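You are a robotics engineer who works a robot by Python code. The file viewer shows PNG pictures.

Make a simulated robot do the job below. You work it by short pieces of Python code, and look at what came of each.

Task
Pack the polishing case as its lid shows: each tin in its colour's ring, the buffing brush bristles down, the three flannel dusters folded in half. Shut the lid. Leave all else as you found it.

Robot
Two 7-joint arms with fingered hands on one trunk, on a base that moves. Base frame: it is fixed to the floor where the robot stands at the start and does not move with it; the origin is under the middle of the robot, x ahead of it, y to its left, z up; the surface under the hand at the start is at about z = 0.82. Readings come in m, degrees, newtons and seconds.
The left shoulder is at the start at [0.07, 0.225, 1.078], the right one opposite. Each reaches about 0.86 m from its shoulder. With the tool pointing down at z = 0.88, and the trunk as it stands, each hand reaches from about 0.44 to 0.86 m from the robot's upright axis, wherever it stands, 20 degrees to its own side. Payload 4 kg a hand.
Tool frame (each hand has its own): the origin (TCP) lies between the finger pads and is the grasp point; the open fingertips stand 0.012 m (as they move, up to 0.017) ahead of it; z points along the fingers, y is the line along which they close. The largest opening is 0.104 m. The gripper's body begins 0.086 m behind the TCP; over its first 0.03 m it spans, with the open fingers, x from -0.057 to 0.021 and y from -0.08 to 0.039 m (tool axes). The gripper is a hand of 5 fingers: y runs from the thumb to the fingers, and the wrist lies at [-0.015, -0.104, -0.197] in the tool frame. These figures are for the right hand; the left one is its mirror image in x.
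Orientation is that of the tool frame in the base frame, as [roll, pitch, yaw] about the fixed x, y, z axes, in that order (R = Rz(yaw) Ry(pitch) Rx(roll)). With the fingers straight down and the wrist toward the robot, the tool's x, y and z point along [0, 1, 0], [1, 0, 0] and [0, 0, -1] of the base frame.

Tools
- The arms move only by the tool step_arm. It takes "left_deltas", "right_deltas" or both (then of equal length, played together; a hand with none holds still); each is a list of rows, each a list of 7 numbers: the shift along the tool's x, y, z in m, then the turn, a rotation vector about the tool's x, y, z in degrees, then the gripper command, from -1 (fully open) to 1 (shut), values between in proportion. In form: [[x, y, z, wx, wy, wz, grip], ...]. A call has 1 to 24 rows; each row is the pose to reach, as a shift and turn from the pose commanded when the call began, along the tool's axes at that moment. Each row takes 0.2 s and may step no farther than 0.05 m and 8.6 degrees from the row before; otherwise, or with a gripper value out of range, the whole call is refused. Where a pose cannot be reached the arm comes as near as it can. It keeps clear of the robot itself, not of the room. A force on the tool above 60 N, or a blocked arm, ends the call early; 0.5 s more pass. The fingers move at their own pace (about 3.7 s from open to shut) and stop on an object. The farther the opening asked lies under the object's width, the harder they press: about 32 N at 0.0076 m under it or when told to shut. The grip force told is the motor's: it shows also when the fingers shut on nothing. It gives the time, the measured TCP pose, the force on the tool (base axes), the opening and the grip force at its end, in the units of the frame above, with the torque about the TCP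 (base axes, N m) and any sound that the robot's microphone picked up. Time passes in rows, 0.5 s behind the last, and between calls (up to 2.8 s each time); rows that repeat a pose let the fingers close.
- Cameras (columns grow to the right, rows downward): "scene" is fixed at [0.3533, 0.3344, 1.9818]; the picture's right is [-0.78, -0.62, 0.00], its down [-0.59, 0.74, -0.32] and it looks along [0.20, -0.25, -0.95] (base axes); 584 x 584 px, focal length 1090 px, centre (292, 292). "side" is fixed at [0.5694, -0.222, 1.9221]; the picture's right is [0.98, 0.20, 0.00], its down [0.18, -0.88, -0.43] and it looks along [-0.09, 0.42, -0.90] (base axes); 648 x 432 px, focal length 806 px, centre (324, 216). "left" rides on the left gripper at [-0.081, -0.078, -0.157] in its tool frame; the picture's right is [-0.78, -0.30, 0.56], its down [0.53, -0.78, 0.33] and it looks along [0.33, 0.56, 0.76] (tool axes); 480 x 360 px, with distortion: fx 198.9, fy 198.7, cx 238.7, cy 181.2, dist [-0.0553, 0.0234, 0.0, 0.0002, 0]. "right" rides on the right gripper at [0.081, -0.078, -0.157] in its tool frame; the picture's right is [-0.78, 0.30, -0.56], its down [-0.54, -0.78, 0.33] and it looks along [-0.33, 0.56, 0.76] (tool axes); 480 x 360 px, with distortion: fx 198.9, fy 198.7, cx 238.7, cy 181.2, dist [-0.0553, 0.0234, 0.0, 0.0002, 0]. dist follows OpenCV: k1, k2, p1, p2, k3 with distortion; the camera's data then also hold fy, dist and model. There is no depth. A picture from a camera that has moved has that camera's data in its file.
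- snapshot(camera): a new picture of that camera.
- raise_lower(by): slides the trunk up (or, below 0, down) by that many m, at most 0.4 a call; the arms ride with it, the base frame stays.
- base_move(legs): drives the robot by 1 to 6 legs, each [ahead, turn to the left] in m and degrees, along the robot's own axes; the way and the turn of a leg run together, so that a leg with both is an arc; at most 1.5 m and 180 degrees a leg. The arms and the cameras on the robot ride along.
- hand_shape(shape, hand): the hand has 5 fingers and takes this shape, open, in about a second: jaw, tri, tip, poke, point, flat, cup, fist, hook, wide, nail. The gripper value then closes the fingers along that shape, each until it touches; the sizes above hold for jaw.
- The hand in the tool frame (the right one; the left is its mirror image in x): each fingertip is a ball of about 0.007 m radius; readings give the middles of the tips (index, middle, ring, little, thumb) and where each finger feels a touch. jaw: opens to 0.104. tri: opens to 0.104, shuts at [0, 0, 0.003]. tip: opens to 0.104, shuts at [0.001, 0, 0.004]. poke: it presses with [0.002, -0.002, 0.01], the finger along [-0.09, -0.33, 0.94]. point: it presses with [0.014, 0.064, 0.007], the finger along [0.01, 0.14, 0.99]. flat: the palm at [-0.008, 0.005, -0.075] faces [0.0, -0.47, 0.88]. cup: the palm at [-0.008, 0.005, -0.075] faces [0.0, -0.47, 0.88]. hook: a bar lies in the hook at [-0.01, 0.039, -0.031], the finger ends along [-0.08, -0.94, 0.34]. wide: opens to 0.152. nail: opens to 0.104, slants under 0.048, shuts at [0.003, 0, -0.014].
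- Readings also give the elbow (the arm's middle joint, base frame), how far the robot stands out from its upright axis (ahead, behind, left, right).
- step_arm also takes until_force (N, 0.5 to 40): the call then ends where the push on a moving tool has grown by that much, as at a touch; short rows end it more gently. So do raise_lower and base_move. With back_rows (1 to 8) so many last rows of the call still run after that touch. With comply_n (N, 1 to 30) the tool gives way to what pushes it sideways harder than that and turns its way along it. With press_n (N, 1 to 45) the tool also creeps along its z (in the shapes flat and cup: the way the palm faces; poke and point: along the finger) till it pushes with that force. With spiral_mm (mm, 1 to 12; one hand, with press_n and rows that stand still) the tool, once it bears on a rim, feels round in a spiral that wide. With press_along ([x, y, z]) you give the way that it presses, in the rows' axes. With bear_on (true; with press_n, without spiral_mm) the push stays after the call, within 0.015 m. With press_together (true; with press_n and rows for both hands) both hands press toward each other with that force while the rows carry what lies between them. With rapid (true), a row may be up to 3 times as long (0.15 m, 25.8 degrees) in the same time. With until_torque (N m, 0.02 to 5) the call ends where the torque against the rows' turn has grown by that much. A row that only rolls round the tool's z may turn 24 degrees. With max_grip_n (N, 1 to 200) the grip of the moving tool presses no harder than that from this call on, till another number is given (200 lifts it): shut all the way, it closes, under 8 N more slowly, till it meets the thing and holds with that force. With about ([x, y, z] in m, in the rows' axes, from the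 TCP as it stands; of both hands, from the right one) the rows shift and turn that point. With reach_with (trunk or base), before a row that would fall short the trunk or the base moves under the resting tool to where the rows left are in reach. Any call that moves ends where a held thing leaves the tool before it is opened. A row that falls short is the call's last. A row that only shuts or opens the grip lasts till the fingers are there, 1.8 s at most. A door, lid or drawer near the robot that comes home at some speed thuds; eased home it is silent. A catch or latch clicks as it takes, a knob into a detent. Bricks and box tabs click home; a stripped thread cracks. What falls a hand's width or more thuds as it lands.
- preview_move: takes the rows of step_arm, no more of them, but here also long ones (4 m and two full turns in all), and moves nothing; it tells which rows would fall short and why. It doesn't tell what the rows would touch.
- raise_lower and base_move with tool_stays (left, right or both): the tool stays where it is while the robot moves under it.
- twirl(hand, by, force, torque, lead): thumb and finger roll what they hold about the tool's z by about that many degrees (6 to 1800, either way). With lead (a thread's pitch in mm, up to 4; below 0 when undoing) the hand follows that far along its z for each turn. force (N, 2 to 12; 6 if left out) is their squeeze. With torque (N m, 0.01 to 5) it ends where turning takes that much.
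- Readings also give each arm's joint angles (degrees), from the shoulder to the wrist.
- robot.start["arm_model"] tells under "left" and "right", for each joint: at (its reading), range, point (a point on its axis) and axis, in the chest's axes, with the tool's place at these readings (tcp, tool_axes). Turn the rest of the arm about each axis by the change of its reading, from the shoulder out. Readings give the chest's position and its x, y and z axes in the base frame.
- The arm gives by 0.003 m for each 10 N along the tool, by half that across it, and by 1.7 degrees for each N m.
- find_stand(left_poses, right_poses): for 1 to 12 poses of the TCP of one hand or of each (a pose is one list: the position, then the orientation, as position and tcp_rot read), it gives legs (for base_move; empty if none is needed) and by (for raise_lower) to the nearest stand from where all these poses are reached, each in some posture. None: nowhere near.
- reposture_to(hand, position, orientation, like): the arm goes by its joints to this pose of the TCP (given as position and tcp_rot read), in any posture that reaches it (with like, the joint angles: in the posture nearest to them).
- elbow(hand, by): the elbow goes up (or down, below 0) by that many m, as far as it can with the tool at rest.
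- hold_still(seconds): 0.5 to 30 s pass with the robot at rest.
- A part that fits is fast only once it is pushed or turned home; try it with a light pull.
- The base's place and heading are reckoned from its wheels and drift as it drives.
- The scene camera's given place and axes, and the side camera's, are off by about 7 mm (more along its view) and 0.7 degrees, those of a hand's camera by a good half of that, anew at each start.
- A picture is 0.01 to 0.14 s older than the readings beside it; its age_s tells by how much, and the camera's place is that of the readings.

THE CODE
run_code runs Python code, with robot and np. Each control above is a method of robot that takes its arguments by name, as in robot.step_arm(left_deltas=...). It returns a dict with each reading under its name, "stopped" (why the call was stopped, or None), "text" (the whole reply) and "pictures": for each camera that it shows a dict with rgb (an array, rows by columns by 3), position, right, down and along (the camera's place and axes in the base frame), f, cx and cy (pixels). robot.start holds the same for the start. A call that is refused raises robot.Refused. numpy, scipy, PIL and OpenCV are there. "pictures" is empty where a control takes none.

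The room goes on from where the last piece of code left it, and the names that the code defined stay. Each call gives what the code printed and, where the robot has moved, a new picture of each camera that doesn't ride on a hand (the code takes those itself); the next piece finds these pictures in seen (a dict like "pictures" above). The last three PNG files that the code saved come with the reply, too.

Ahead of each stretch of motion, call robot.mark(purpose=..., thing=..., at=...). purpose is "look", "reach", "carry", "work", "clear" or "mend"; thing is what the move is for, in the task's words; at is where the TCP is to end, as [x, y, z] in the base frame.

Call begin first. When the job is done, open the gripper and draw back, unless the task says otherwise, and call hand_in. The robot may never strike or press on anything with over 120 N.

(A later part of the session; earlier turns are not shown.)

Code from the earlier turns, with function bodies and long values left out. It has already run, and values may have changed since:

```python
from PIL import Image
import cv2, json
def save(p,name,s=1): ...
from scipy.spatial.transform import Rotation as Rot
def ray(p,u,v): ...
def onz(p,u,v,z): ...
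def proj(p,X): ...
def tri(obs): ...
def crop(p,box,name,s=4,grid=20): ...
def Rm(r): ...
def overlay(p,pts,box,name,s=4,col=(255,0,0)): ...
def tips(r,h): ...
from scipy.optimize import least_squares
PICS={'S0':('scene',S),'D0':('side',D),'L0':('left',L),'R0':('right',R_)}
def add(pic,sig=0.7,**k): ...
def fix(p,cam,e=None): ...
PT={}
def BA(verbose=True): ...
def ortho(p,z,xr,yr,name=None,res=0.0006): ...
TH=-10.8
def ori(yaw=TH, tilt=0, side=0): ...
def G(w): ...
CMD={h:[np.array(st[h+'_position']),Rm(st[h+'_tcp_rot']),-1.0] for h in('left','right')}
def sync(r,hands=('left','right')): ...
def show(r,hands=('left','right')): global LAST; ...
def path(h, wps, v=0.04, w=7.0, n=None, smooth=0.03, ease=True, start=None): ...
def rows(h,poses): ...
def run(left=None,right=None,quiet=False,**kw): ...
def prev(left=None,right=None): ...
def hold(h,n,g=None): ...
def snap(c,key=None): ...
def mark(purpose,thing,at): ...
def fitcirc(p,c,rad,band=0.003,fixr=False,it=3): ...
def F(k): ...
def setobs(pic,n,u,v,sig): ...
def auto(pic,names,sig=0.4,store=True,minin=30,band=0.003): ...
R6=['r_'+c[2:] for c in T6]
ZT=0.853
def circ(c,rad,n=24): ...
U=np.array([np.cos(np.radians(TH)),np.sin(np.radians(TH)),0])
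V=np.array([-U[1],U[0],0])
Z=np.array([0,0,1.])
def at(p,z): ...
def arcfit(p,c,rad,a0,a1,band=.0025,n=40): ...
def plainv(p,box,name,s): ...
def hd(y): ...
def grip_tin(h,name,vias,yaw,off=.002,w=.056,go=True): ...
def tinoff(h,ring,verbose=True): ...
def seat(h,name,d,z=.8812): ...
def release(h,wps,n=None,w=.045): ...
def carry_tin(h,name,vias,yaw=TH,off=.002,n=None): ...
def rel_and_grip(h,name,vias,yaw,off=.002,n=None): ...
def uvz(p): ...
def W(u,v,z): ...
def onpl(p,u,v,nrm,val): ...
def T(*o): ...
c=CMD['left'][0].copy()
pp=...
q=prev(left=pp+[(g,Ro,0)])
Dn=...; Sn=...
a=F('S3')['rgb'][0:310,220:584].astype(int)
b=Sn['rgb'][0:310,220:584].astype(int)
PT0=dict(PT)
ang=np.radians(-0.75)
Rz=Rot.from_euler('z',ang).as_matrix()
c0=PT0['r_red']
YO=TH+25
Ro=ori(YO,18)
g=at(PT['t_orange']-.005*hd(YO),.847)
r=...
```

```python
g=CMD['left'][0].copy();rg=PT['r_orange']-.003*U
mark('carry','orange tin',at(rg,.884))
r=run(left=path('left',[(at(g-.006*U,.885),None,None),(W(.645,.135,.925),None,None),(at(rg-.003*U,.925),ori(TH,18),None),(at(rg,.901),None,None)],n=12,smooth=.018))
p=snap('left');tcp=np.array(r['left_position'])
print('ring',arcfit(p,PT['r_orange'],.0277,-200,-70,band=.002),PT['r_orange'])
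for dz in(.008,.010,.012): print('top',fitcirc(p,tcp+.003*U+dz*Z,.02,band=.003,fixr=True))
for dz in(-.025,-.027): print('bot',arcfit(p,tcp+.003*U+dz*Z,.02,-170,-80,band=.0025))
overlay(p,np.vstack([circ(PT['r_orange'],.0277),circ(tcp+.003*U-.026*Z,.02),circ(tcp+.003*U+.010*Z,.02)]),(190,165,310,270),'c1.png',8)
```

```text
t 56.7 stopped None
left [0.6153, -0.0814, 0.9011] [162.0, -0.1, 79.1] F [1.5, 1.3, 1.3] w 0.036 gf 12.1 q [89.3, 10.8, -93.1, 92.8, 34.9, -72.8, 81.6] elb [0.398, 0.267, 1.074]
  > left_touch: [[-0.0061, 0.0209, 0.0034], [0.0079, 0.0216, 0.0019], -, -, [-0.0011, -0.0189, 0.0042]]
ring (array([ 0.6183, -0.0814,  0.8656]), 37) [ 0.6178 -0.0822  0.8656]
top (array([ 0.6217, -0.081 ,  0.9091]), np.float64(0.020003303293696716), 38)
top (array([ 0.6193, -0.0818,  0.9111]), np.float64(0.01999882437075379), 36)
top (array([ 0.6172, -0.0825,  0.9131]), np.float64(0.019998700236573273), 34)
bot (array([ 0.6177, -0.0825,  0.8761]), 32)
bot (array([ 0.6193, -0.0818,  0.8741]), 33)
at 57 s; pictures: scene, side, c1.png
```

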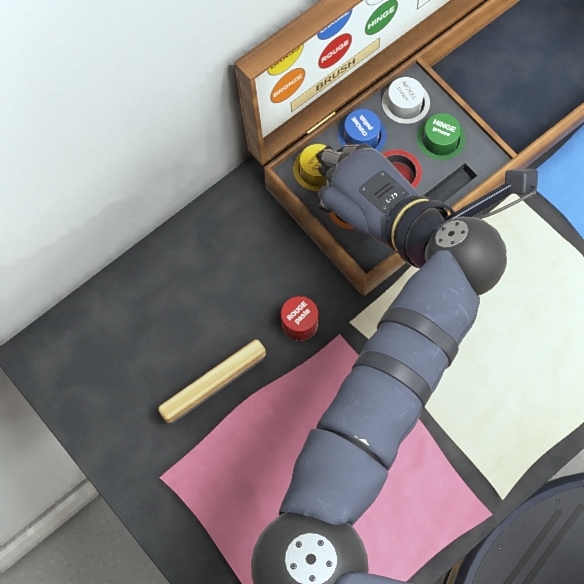

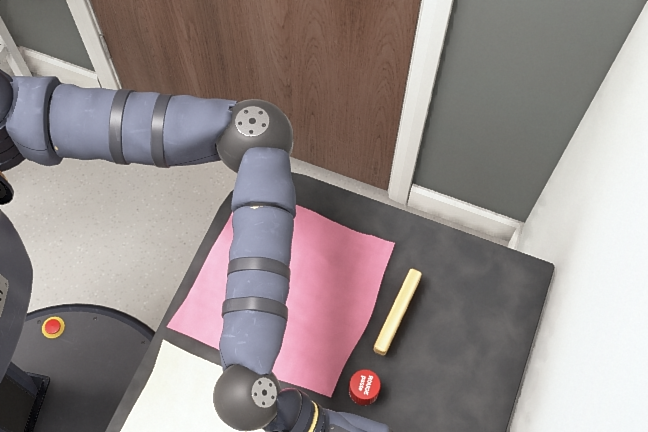

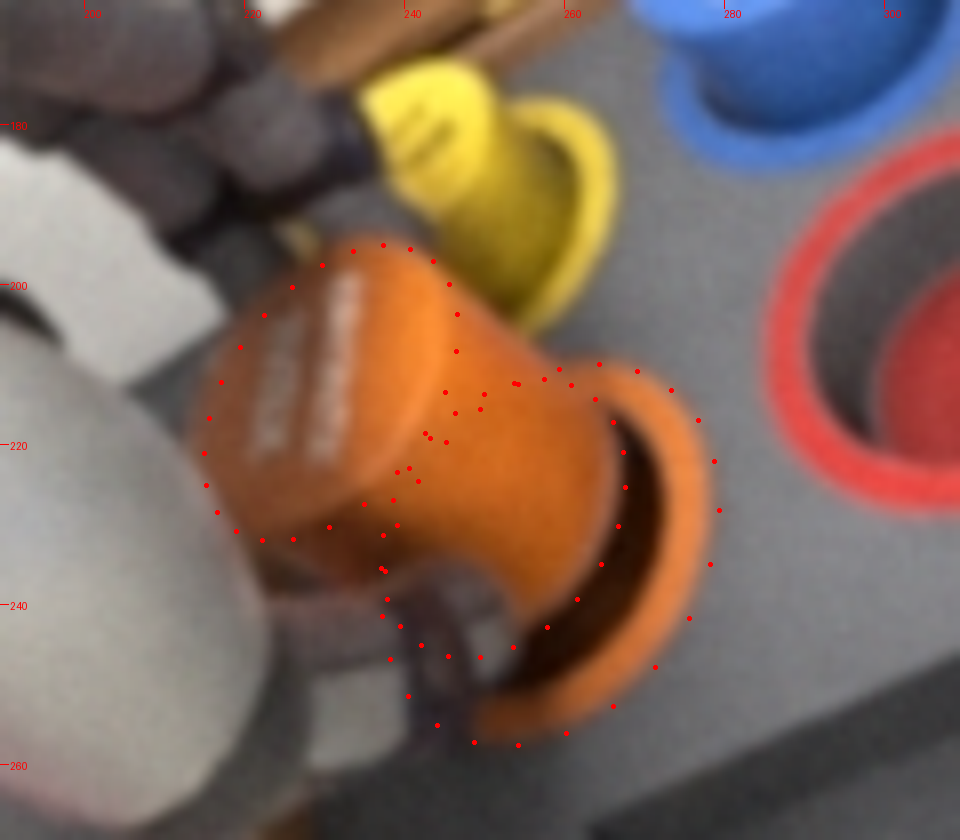

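```python
c=CMD['left'][0]+[-.0004,.0006,0]
mark('carry','orange tin',at(c,.885))
r=run(left=path('left',[(at(c,.897),None,None),(at(c,.8852),None,None)],n=4,smooth=.002,ease=False),until_force=8)
if r['left_position'][2]<.889:
    c,R,_=CMD['left'];g=at(PT['t_red']-.002*U,ZT)
    mark('clear','orange tin',at(c,.915))
    pp=[(c,R,G(.047))]*2
    pp+=path('left',[(at(c,.915),None,None),(W(.595,.10,.925),ori(),G(.056)),(at(g,.90),None,None),(g,None,None)],start=pp[-1],n=13,smooth=.015)
    pp+=[(g,pp[-1][1],G(.03))]*2
    mark('reach','red tin',g)
    r=run(left=pp,max_grip_n=12)
    L4=snap('left','L4');save(L4,'c1.png',2)
```

```text
t 57.8 stopped None
left [0.6134, -0.0817, 0.8868] [161.9, 0.0, 79.0] F [-1.7, 0.2, 4.1] w 0.0362 gf 12.2 q [87.7, 10.8, -93.8, 92.8, 32.9, -72.3, 82.5] elb [0.398, 0.267, 1.065]
  > left_touch: [[-0.0065, 0.0203, 0.0028], [0.0069, 0.0204, 0.0018], -, -, [0.0003, -0.0191, 0.0032]]
t 64.8 stopped None
left [0.5847, 0.0503, 0.8528] [179.6, 0.0, 79.2] F [0.5, 0.1, 1.0] w 0.0336 gf 11.5 q [86.0, 29.9, -90.4, 101.2, 52.2, -71.2, 66.8] elb [0.365, 0.372, 1.06]
  > left_touch: [[-0.0059, 0.0204, 0.0044], [0.0066, 0.0204, 0.0034], -, -, [-0.0017, -0.0195, 0.0028]]
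at 65 s; pictures: scene, side, c1.png
```

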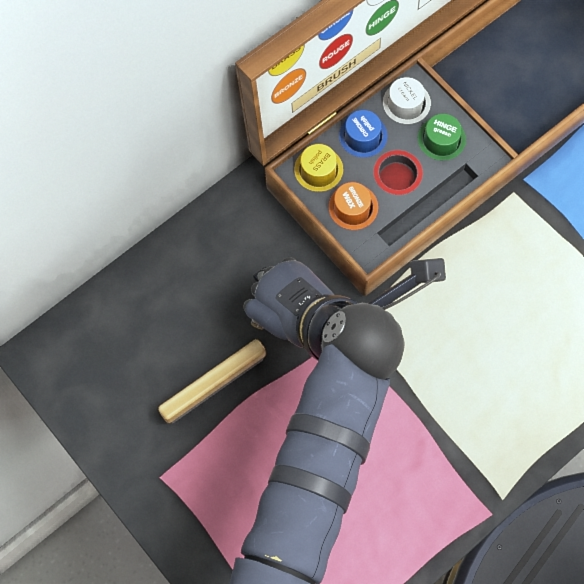

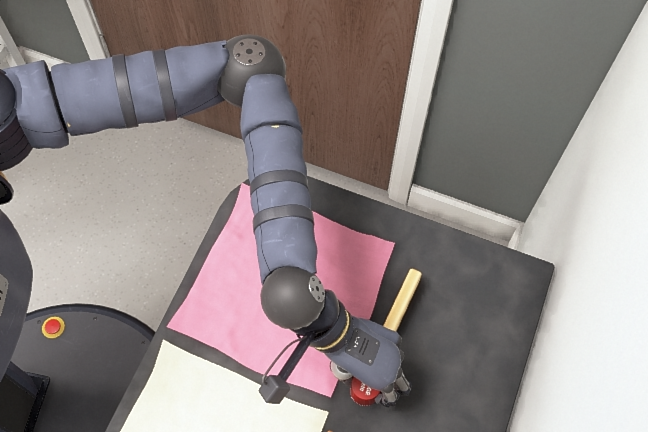

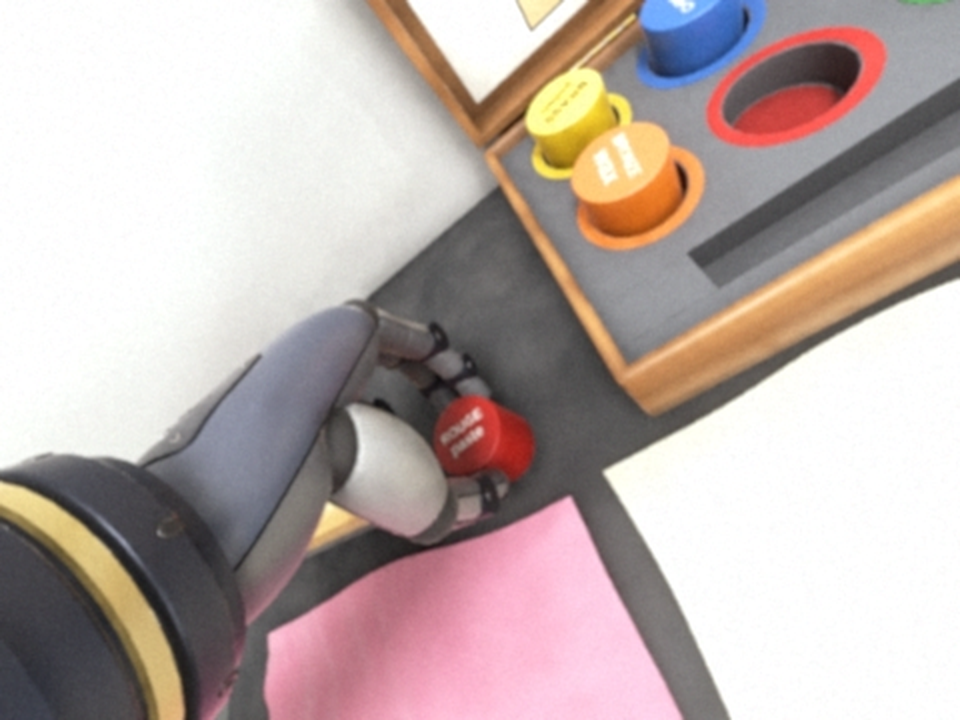

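```python
PICS['S8']=('scene',robot.snapshot(camera='scene')['pictures']['scene'])
auto('S8',R6,store=False,band=.003)
PT['r_red']=fitcirc(F('S8'),PT['r_red'],.0277)[0]
g=CMD['left'][0].copy();rg=PT['r_red']-.0025*U+[0,.0008,0]
mark('carry','red tin',at(rg,.883))
r=run(left=path('left',[(at(g,.932),None,None),(at(rg-.012*U+.05*V,.934),None,None),(at(rg,.93),None,None),(at(rg,.905),None,None)],n=12,smooth=.016))
d=tinoff('left','r_red')
```

```text
S8 r_yellow [ 0.6756 -0.0943  0.8656] 0.0277 54 d [-0.9692 -0.2263]
S8 r_blue [ 0.6624 -0.1591  0.8656] 0.0275 44 d [-1.1555 -0.2568]
S8 r_white [ 0.6495 -0.2238  0.8656] 0.0277 53 d [-0.9549 -0.2092]
S8 r_orange [ 0.6167 -0.0825  0.8656] 0.0276 57 d [-1.1391 -0.3049]
S8 r_red [ 0.6036 -0.1471  0.8657] 0.0273 67 d [-1.0935 -0.2878]
S8 r_green [ 0.5904 -0.2122  0.8656] 0.027 32 d [-1.2067 -0.477 ]
t 67.5 stopped None
left [0.6012, -0.1465, 0.905] [179.8, 0.0, 79.2] F [1.3, -1.2, 1.3] w 0.0343 gf 12.1 q [91.9, -4.2, -88.2, 70.1, 57.4, -76.1, 67.0] elb [0.397, 0.181, 1.09]
  > left_touch: [[-0.0059, 0.0201, 0.0039], [0.0077, 0.0189, 0.004], -, -, [-0.0013, -0.0188, 0.0026]]
ring (array([ 0.6036, -0.1465,  0.8657]), 40) [ 0.6036 -0.1471  0.8657] 
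bottom (array([ 0.6029, -0.1472,  0.8732]), 39) top (array([ 0.6041, -0.146 ,  0.909 ]), np.float64(0.020004117769973156), 42) 
shift [0.6949 0.6372]
at 68 s; pictures: scene, side, c1.png
```

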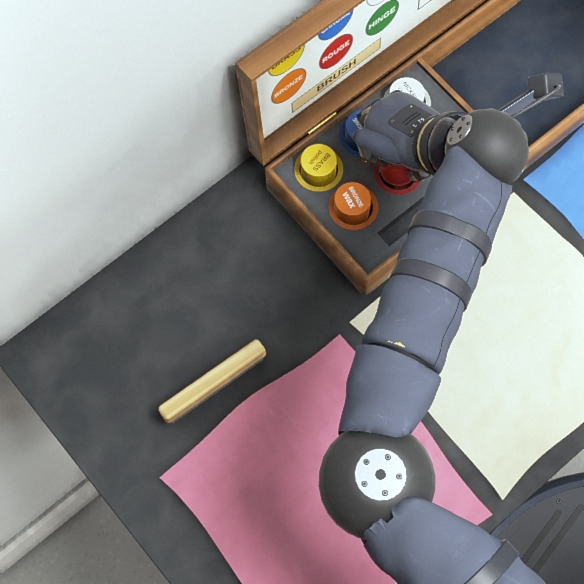

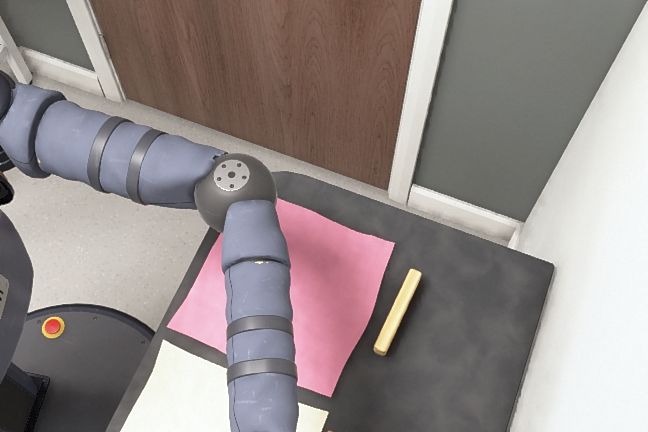

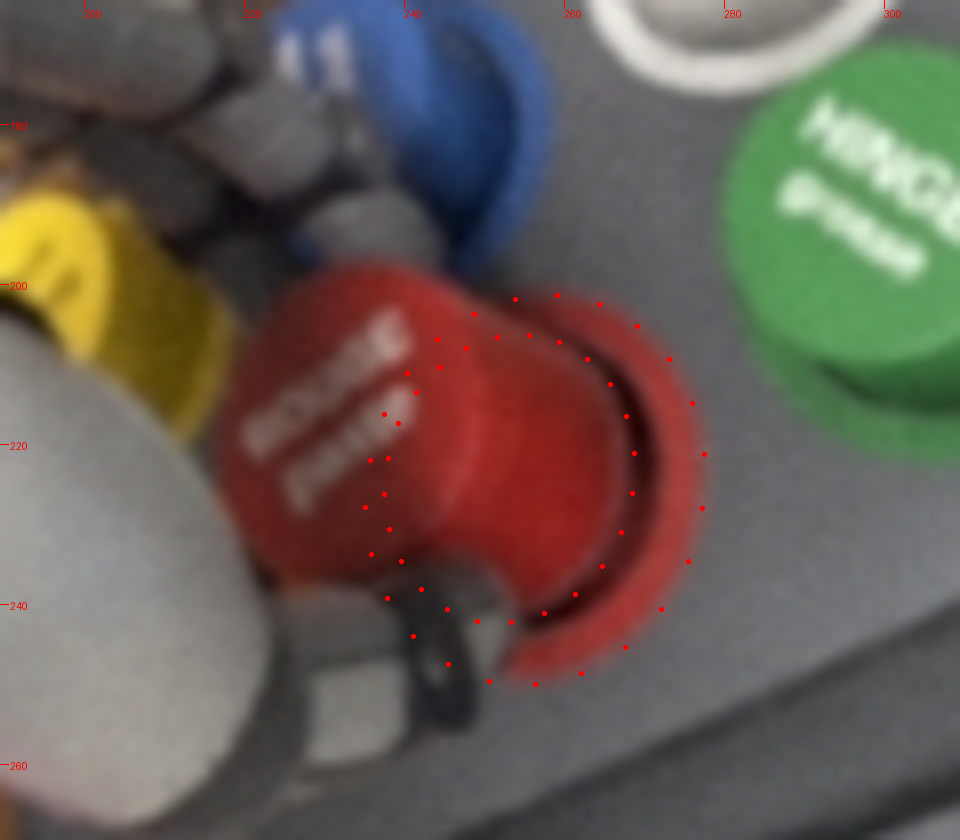

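```python
r=seat('left','red',np.array([.0003,.0003,0]),z=.8845)
Sn=snap('scene');Dn=snap('side')
crop(Sn,(150,325,280,435),'c1.png',9,grid=10);crop(Dn,(360,255,440,370),'c2.png',9,grid=10);crop(F('L0'),(305,15,425,105),'c3.png',9,grid=10)
```

```text
t 69.2 stopped None
left [0.601, -0.1453, 0.885] [179.7, 0.0, 79.2] F [0.1, 0.3, 2.3] w 0.0343 gf 12.1 q [89.9, -3.9, -89.3, 70.5, 55.5, -74.9, 68.1] elb [0.398, 0.183, 1.078]
  > left_touch: [[-0.0052, 0.0201, 0.004], [0.007, 0.0192, 0.0027], -, -, [-0.0013, -0.0189, 0.0031]]
at 69 s; pictures: scene, side, c1.png, c2.png, c3.png
```

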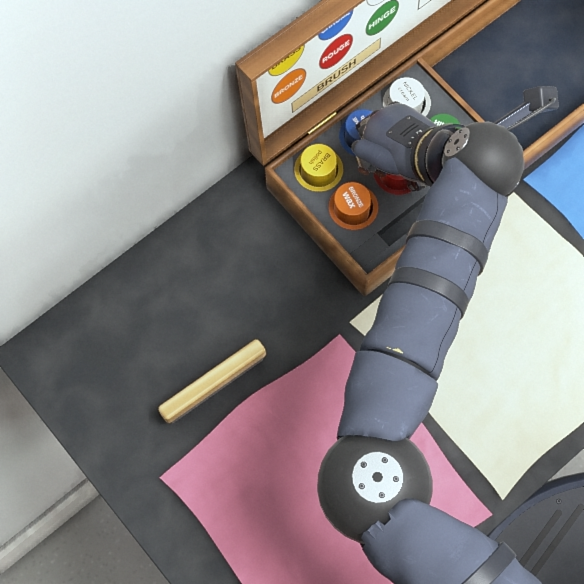

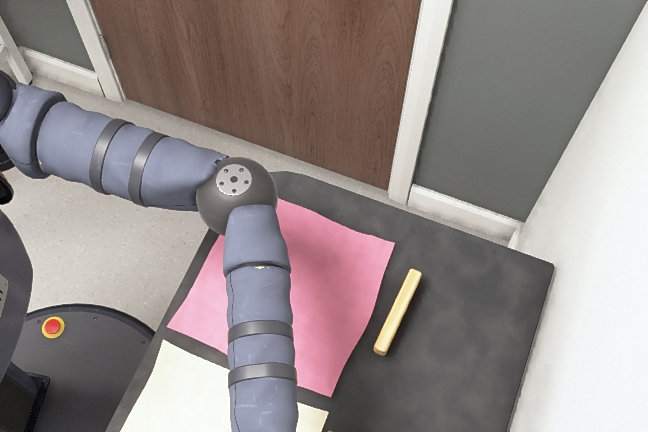

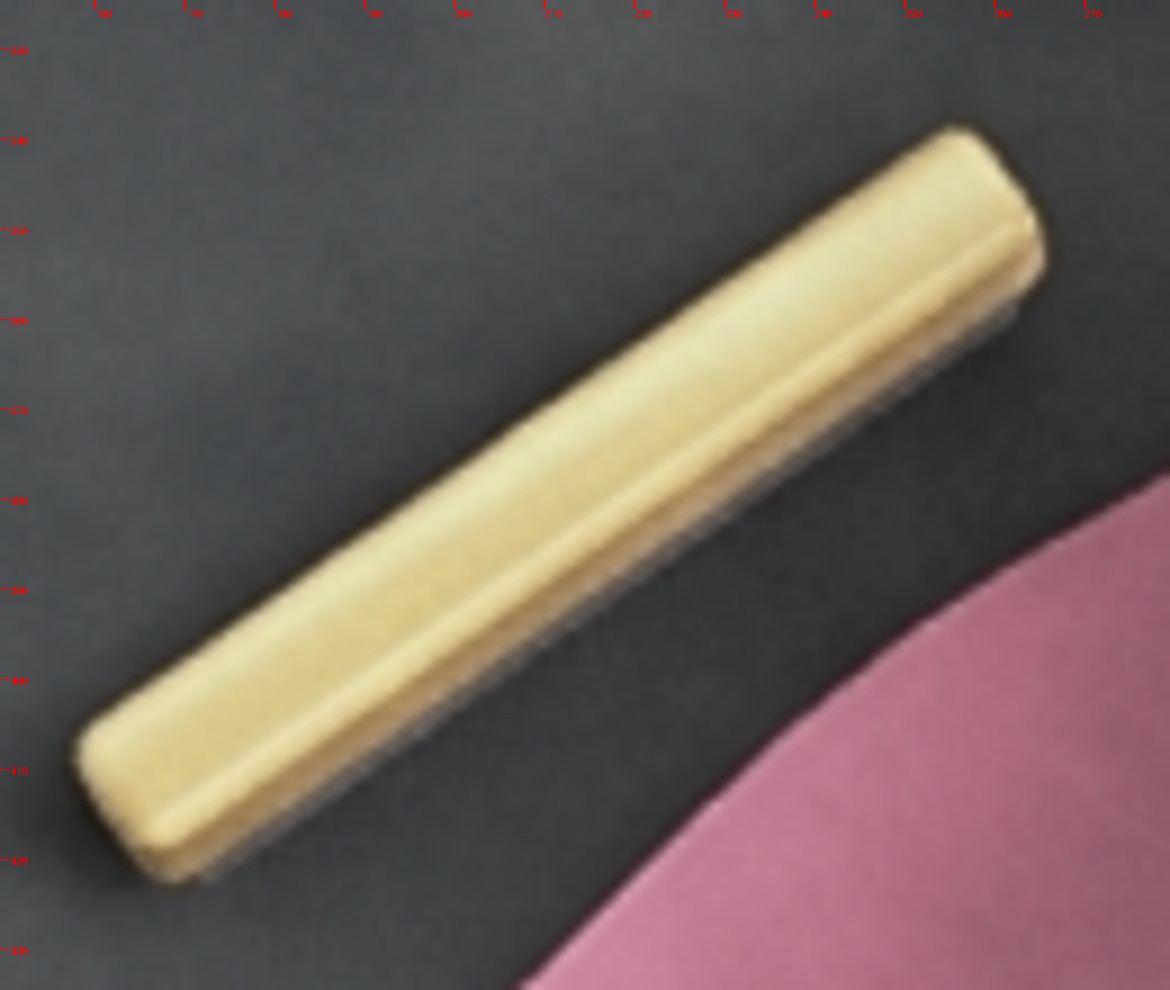

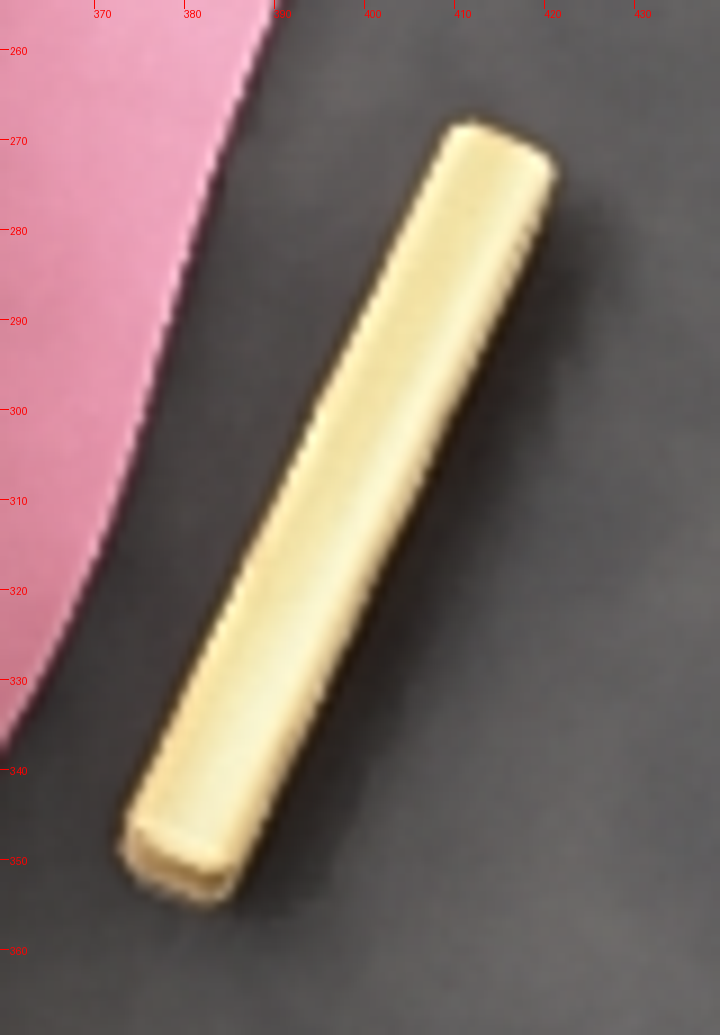

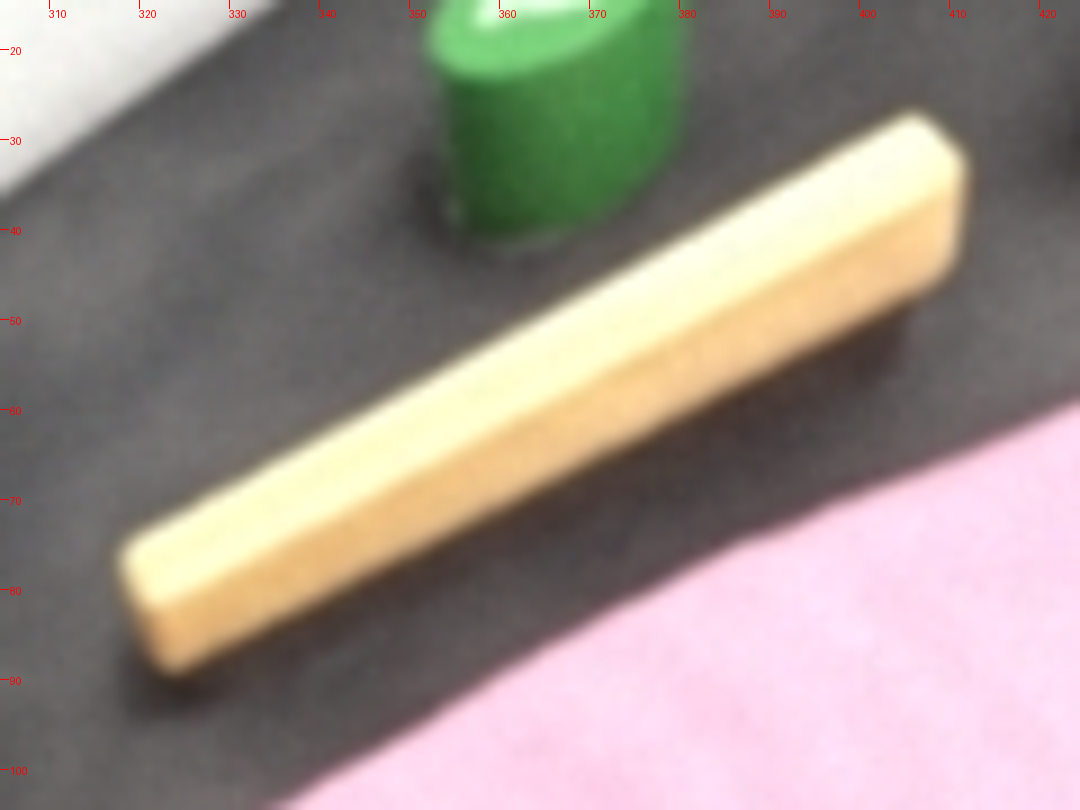

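```python
from scipy.spatial import ConvexHull
sph=np.array([[np.cos(a)*np.cos(b),np.sin(a)*np.cos(b),np.sin(b)] for a in np.linspace(0,2*np.pi,12,endpoint=False) for b in np.radians([-90,-45,0,45,90])])
def boxpts(x,rr=.003):
    cx,cy,yw,Ln,Wd,z0,z1=x
    C=np.array([[cx,cy,z]+a*(Wd/2-rr)*hd(yw)+b*(Ln/2-rr)*hd(yw+90) for a in(-1,1) for b in(-1,1) for z in(z0+rr,z1-rr)])
    return (C[:,None]+rr*sph).reshape(-1,3)
def norm_xy(p,uv):
    out=[]
    for u,v in uv:
        o,d=ray(p,u,v);out.append([d@p['right']/(d@p['along']),d@p['down']/(d@p['along'])])
    return np.array(out)*p['f']
def woodcontour(p,X):
    uv=proj(p,X);m=np.zeros(p['rgb'].shape[:2],np.uint8)
    cv2.fillConvexPoly(m,cv2.convexHull(uv.astype(np.int32)),1);m=cv2.dilate(m,np.ones((11,11),np.uint8))
    s=4;im=cv2.resize(p['rgb'],None,fx=s,fy=s,interpolation=cv2.INTER_CUBIC).astype(float);m=cv2.resize(m,None,fx=s,fy=s,interpolation=cv2.INTER_NEAREST)
    w=((im[...,0]>140)&(im[...,1]>im[...,2]+4)&(m>0)).astype(np.uint8)
    cs,_=cv2.findContours(w,cv2.RETR_EXTERNAL,cv2.CHAIN_APPROX_NONE);c=max(cs,key=len)[::6,0]
    c=(c+.5)/s;H,Wd=p['rgb'].shape[:2]
    return c[(c[:,0]>2)&(c[:,1]>2)&(c[:,0]<Wd-2)&(c[:,1]<H-2)]
def hulld(p,X,q):
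    X=X-p['position'];c=np.stack([X@p['right'],X@p['down']],1)/(X@p['along'])[:,None]*p['f']
    e=ConvexHull(c).equations;return (q@e[:,:2].T+e[:,2]).max(1)
x0=np.array([.613,.16,-14,.13,.018,.832,.848])
data=[(F(k),norm_xy(F(k),woodcontour(F(k),boxpts(x0)))) for k in['S0','D0','L0','R0','R1','L1']]
sol=least_squares(lambda x:np.concatenate([hulld(p,boxpts(x),q) for p,q in data]),x0,x_scale=[.001,.001,1,.001,.001,.001,.001],loss='soft_l1',f_scale=.5,diff_step=1e-4)
BR=sol.x;print(BR,np.median(np.abs(sol.fun)))
p=snap('left');save(p,'c1.png',2)
```

```text
[  0.6132   0.1644 -14.974    0.1296   0.0177   0.8334   0.8566] 0.24188370349047972
at 69 s; pictures: c1.png
```

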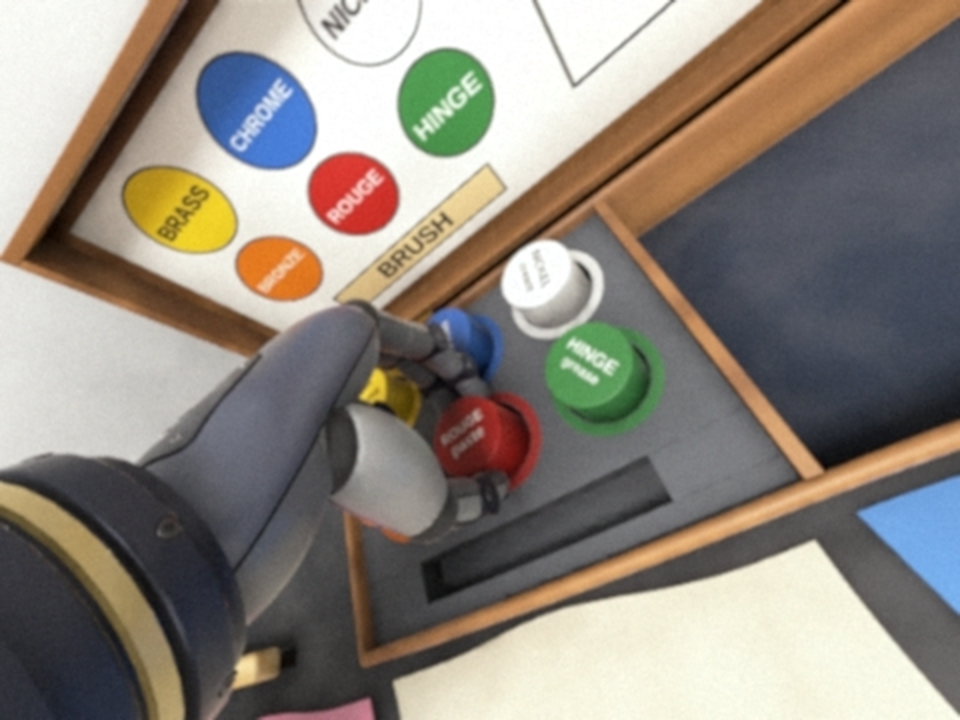

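```python
c=CMD['left'][0].copy();YB=BR[2];gb=np.array([BR[0],BR[1],.8545])
mark('clear','red tin',at(c,.915))
pp=release('left',[(W(.60,0,.925),None,None),(W(.575,.2,.92),ori(YB),G(.034)),(at(gb,.888),None,None)],n=13,w=.0435)
mark('reach','buffing brush',gb)
r=run(left=pp)
L5=snap('left','L5')
overlay(L5,boxpts(BR),(170,140,400,320),'c1.png',5)
q=norm_xy(L5,woodcontour(L5,boxpts(BR)));print(np.percentile(hulld(L5,boxpts(BR),q),[10,50,90]))
```

```text
t 73.2 stopped None
left [0.6131, 0.1648, 0.8876] [-180.0, -0.2, 75.2] F [1.3, 0.3, 1.8] w 0.035 gf 0.0 q [89.2, 45.0, -87.7, 99.1, 64.5, -64.0, 44.7] elb [0.317, 0.444, 1.075]
[-5.9713  0.2396  1.0319]
at 73 s; pictures: scene, side, c1.png
```

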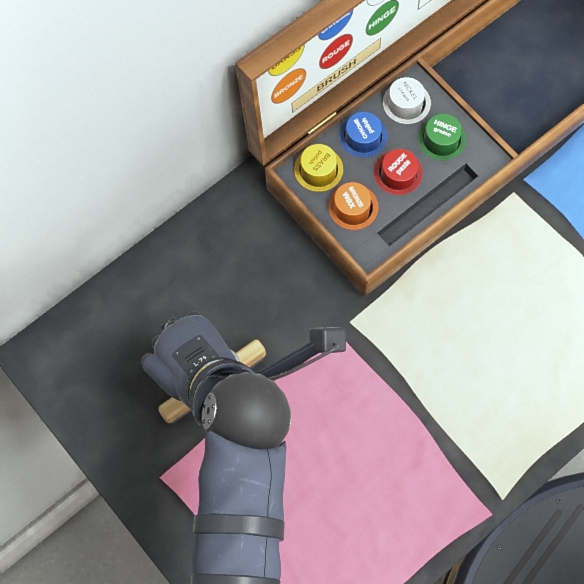

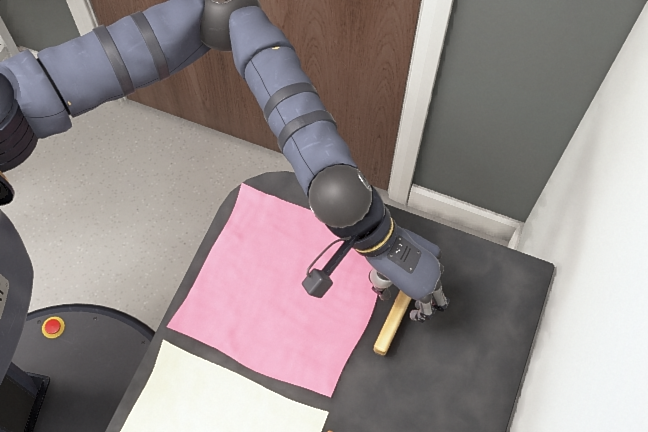

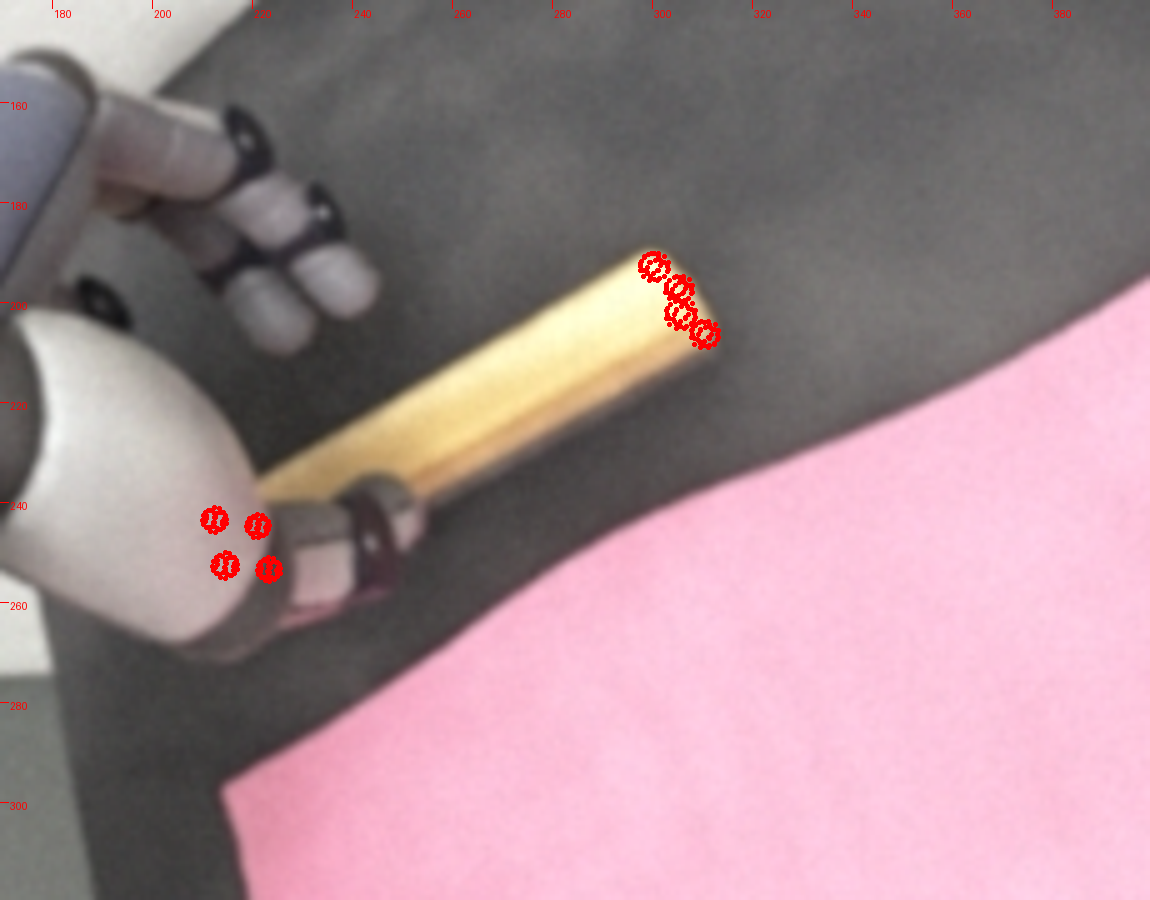

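```python
PICS['S9']=('scene',robot.snapshot(camera='scene')['pictures']['scene'])
mark('reach','buffing brush',gb)
pp=path('left',[(gb,None,G(.03))],n=4)
r=run(left=pp+[(gb,pp[-1][1],G(.008))]*2,max_grip_n=12)
p=snap('left');overlay(p,boxpts(BR),(170,140,400,320),'c1.png',5)
auto('S9',R6,store=False)
CR=np.array([fitcirc(F('S9'),PT[k],.0277)[0] for k in R6]);C0=np.array([PT0[k] for k in R6])
def rigid(A,B):
    a=A.mean(0);b=B.mean(0);A2=(A-a)[:,:2];B2=(B-b)[:,:2]
    t=np.arctan2((A2[:,0]*B2[:,1]-A2[:,1]*B2[:,0]).sum(),(A2*B2).sum());Rz=Rot.from_euler('z',t).as_matrix()
    return np.degrees(t),(lambda X:(X-a)@Rz.T+b)
da,TF=rigid(C0,CR);print(da)
for k in PT0:
    if k.startswith('r_'): PT[k]=TF(PT0[k])
ortho(F('S9'),.8656,(.51,.6),(-.23,-.05),'c2.png',0.00015)
ortho(F('L4'),.8656,(.51,.6),(-.23,-.05),'c3.png',0.00015)
print([PT[k] for k in['r_s1','r_s2','r_s3','r_s4']])
```

```text
t 75.9 stopped None
left [0.6136, 0.1645, 0.8541] [-180.0, -0.3, 75.3] F [0.5, 1.7, -0.1] w 0.0134 gf 11.8 q [85.7, 44.8, -88.6, 98.8, 60.8, -61.2, 46.1] elb [0.317, 0.444, 1.059]
  > left_touch: [[-0.0082, 0.0081, 0.0042], [0.0073, 0.008, 0.0043], -, -, [0.0006, -0.0092, 0.003]]
S9 r_yellow [ 0.6756 -0.0943  0.8656] 0.0277 54 d [-0.9502 -0.2335]
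S9 r_blue [ 0.6625 -0.159   0.8656] 0.0275 45 d [-1.0754 -0.2284]
S9 r_white [ 0.6495 -0.2238  0.8656] 0.0276 53 d [-0.9682 -0.205 ]
S9 r_orange [ 0.6167 -0.0824  0.8656] 0.0276 54 d [-1.1124 -0.2887]
S9 r_red [ 0.6035 -0.1472  0.8657] 0.0273 54 d [-0.1277 -0.1122]
S9 r_green [ 0.5904 -0.2121  0.8656] 0.0269 32 d [-1.2791 -0.4179]
-0.7258676857603217
[array([ 0.5769, -0.0741,  0.8654]), array([ 0.557 , -0.0705,  0.8656]), array([ 0.5307, -0.1998,  0.8655]), array([ 0.551 , -0.2036,  0.8655])]
at 76 s; pictures: scene, side, c1.png, c2.png, c3.png
```

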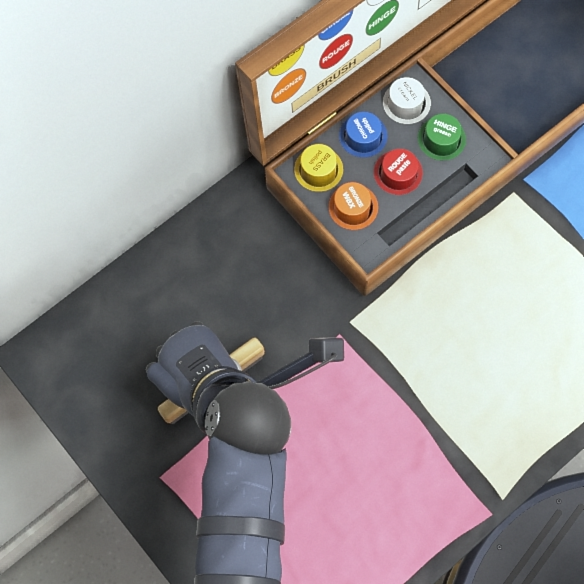

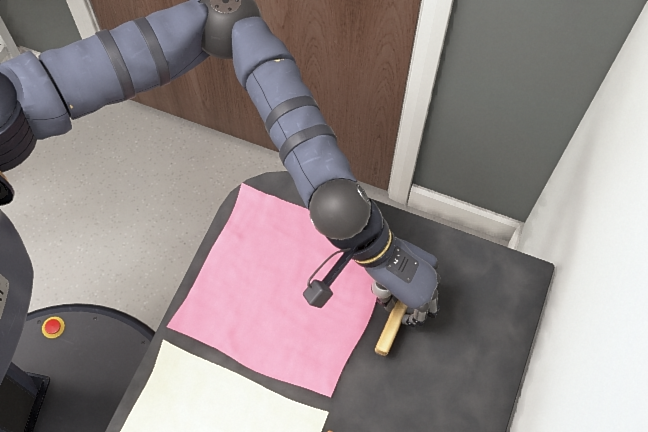

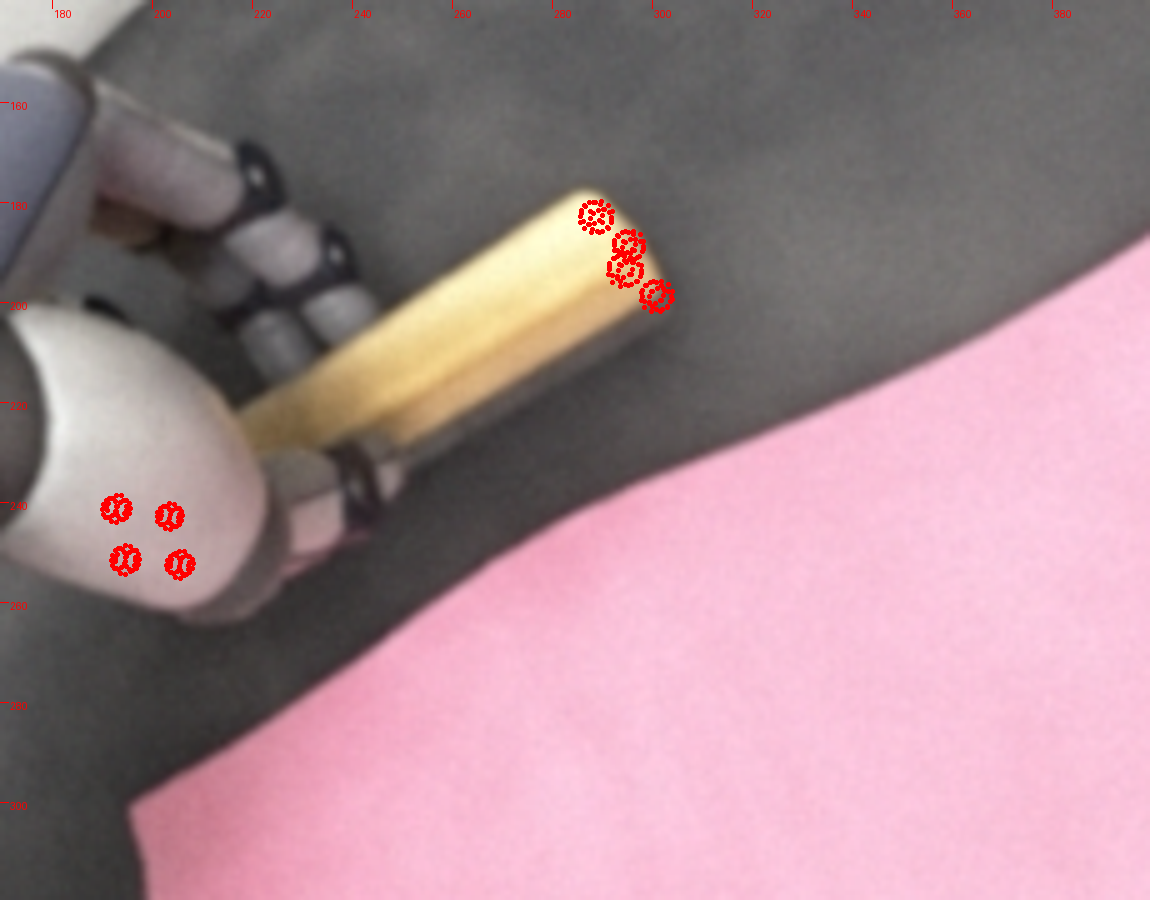

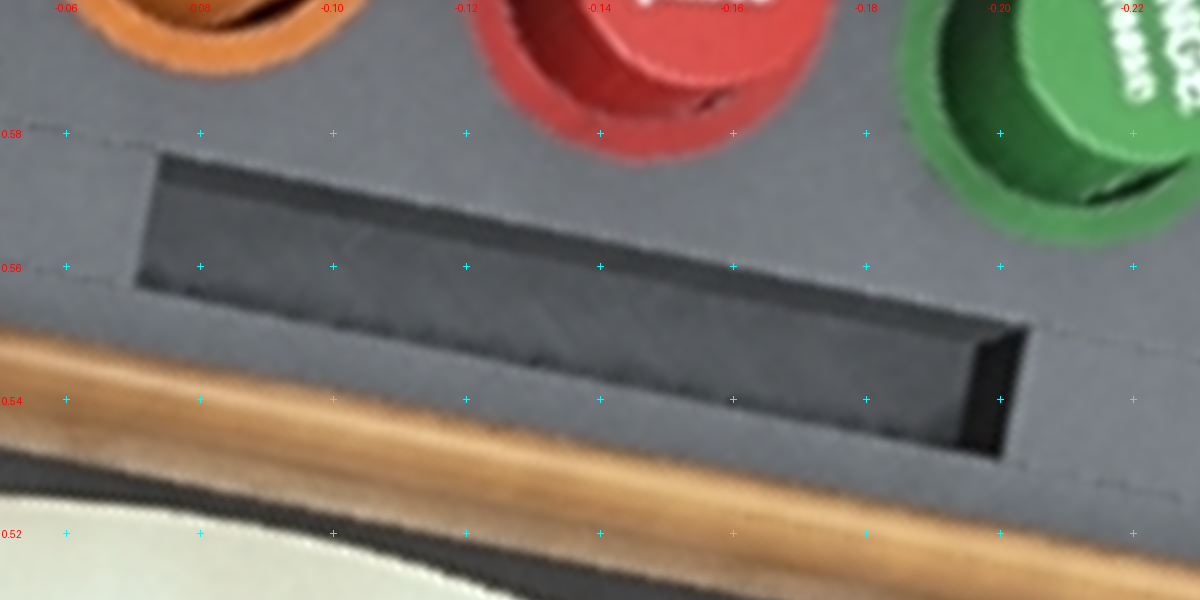

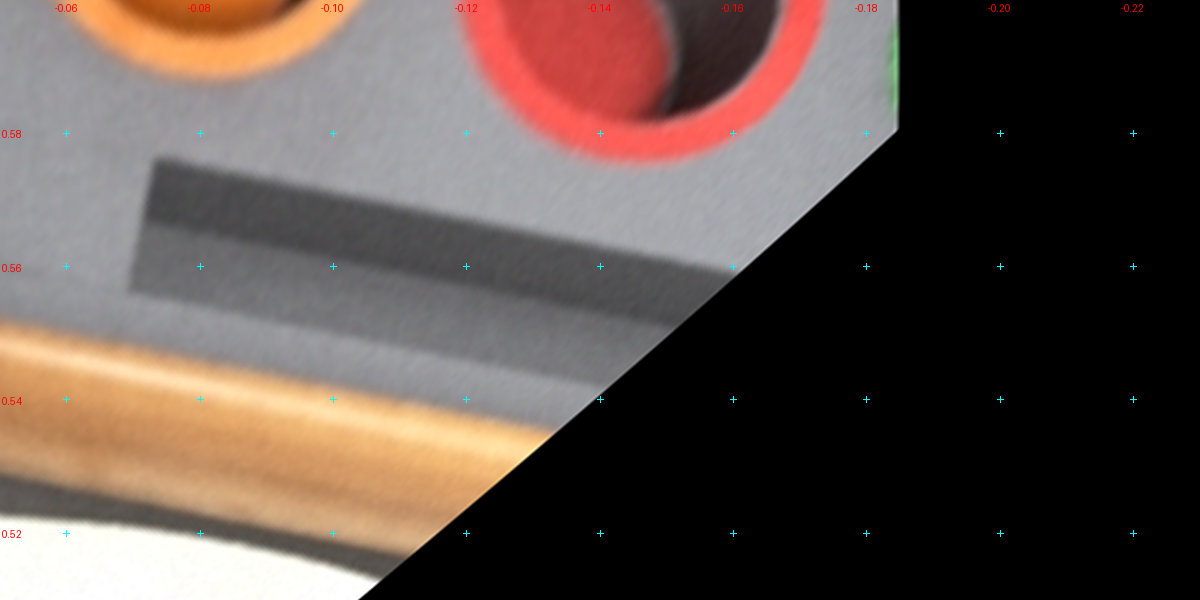

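```python
def fitbrush(x,pics,free=(0,1,2),tol=2.0):
    x=np.array(x,float);free=list(free)
    data=[]
    for p in pics:
        try: data.append((p,norm_xy(p,woodcontour(p,boxpts(x)))))
        except Exception as e: print('no contour')
    for it,t in enumerate((tol*2,tol,tol*.6)):
        sel=[(p,q[np.abs(hulld(p,boxpts(x),q))<t]) for p,q in data]
        def f(y):
            z=x.copy();z[free]=y[:len(free)];return np.concatenate([hulld(p,boxpts(z),q) for p,q in sel])
        s=least_squares(f,x[free],x_scale=np.array([.001,.001,1,.001,.001,.001,.001])[free],loss='soft_l1',f_scale=.4,diff_step=1e-4);x[free]=s.x
    print([len(q) for p,q in sel],np.median(np.abs(s.fun)));return x
B1=fitbrush(BR,[snap('scene'),snap('side'),snap('left')]);print(B1)
SL=np.array([.5541,-.1373,0]);YS=-11.4
dyaw=YS-B1[2];Rz=Rot.from_euler('z',dyaw,degrees=True).as_matrix()
c=CMD['left'][0].copy();tg=at(SL+Rz@(at(c,0)-[B1[0],B1[1],0]),.9075);Rb=Rz@CMD['left'][1];print(tg,dyaw)
mark('carry','buffing brush',at(tg,.883))
r=run(left=path('left',[(at(c,.915),None,None),(W(.56,.12,.935),None,None),(at(tg-.006*U,.932),Rb,None),(tg,None,None)],n=15,smooth=.02))
L6=snap('left','L6');Sn=snap('scene')
B2=BR.copy();B2[:3]=[SL[0],SL[1],YS];B2[5:]+=tg[2]-c[2]
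B2=fitbrush(B2,[Sn,L6]);print(B2)
overlay(L6,boxpts(B2),(170,140,400,320),'c1.png',5)
ortho(L6,.8656,(.51,.6),(-.23,-.05),'c2.png',0.00015)
```

```text
[46, 65, 87] 0.18495714266799723
[  0.614    0.1645 -13.0561   0.1296   0.0177   0.8334   0.8566]
[ 0.5533 -0.1375  0.9075] 1.6561248072097694
t 79.3 stopped None
left [0.5534, -0.1381, 0.9066] [180.0, -0.2, 76.8] F [0.6, 0.6, 1.0] w 0.0127 gf 12.0 q [92.9, 0.1, -89.0, 83.5, 57.5, -79.5, 73.1] elb [0.4, 0.205, 1.096]
  > left_touch: [[-0.0086, 0.0083, 0.0044], [0.0084, 0.0083, 0.0041], -, -, [-0.0004, -0.0096, 0.003]]
[20, 73] 0.1620218108521705
[  0.5539  -0.1375 -12.4791   0.1296   0.0177   0.8864   0.9096]
at 79 s; pictures: scene, side, c1.png, c2.png
```

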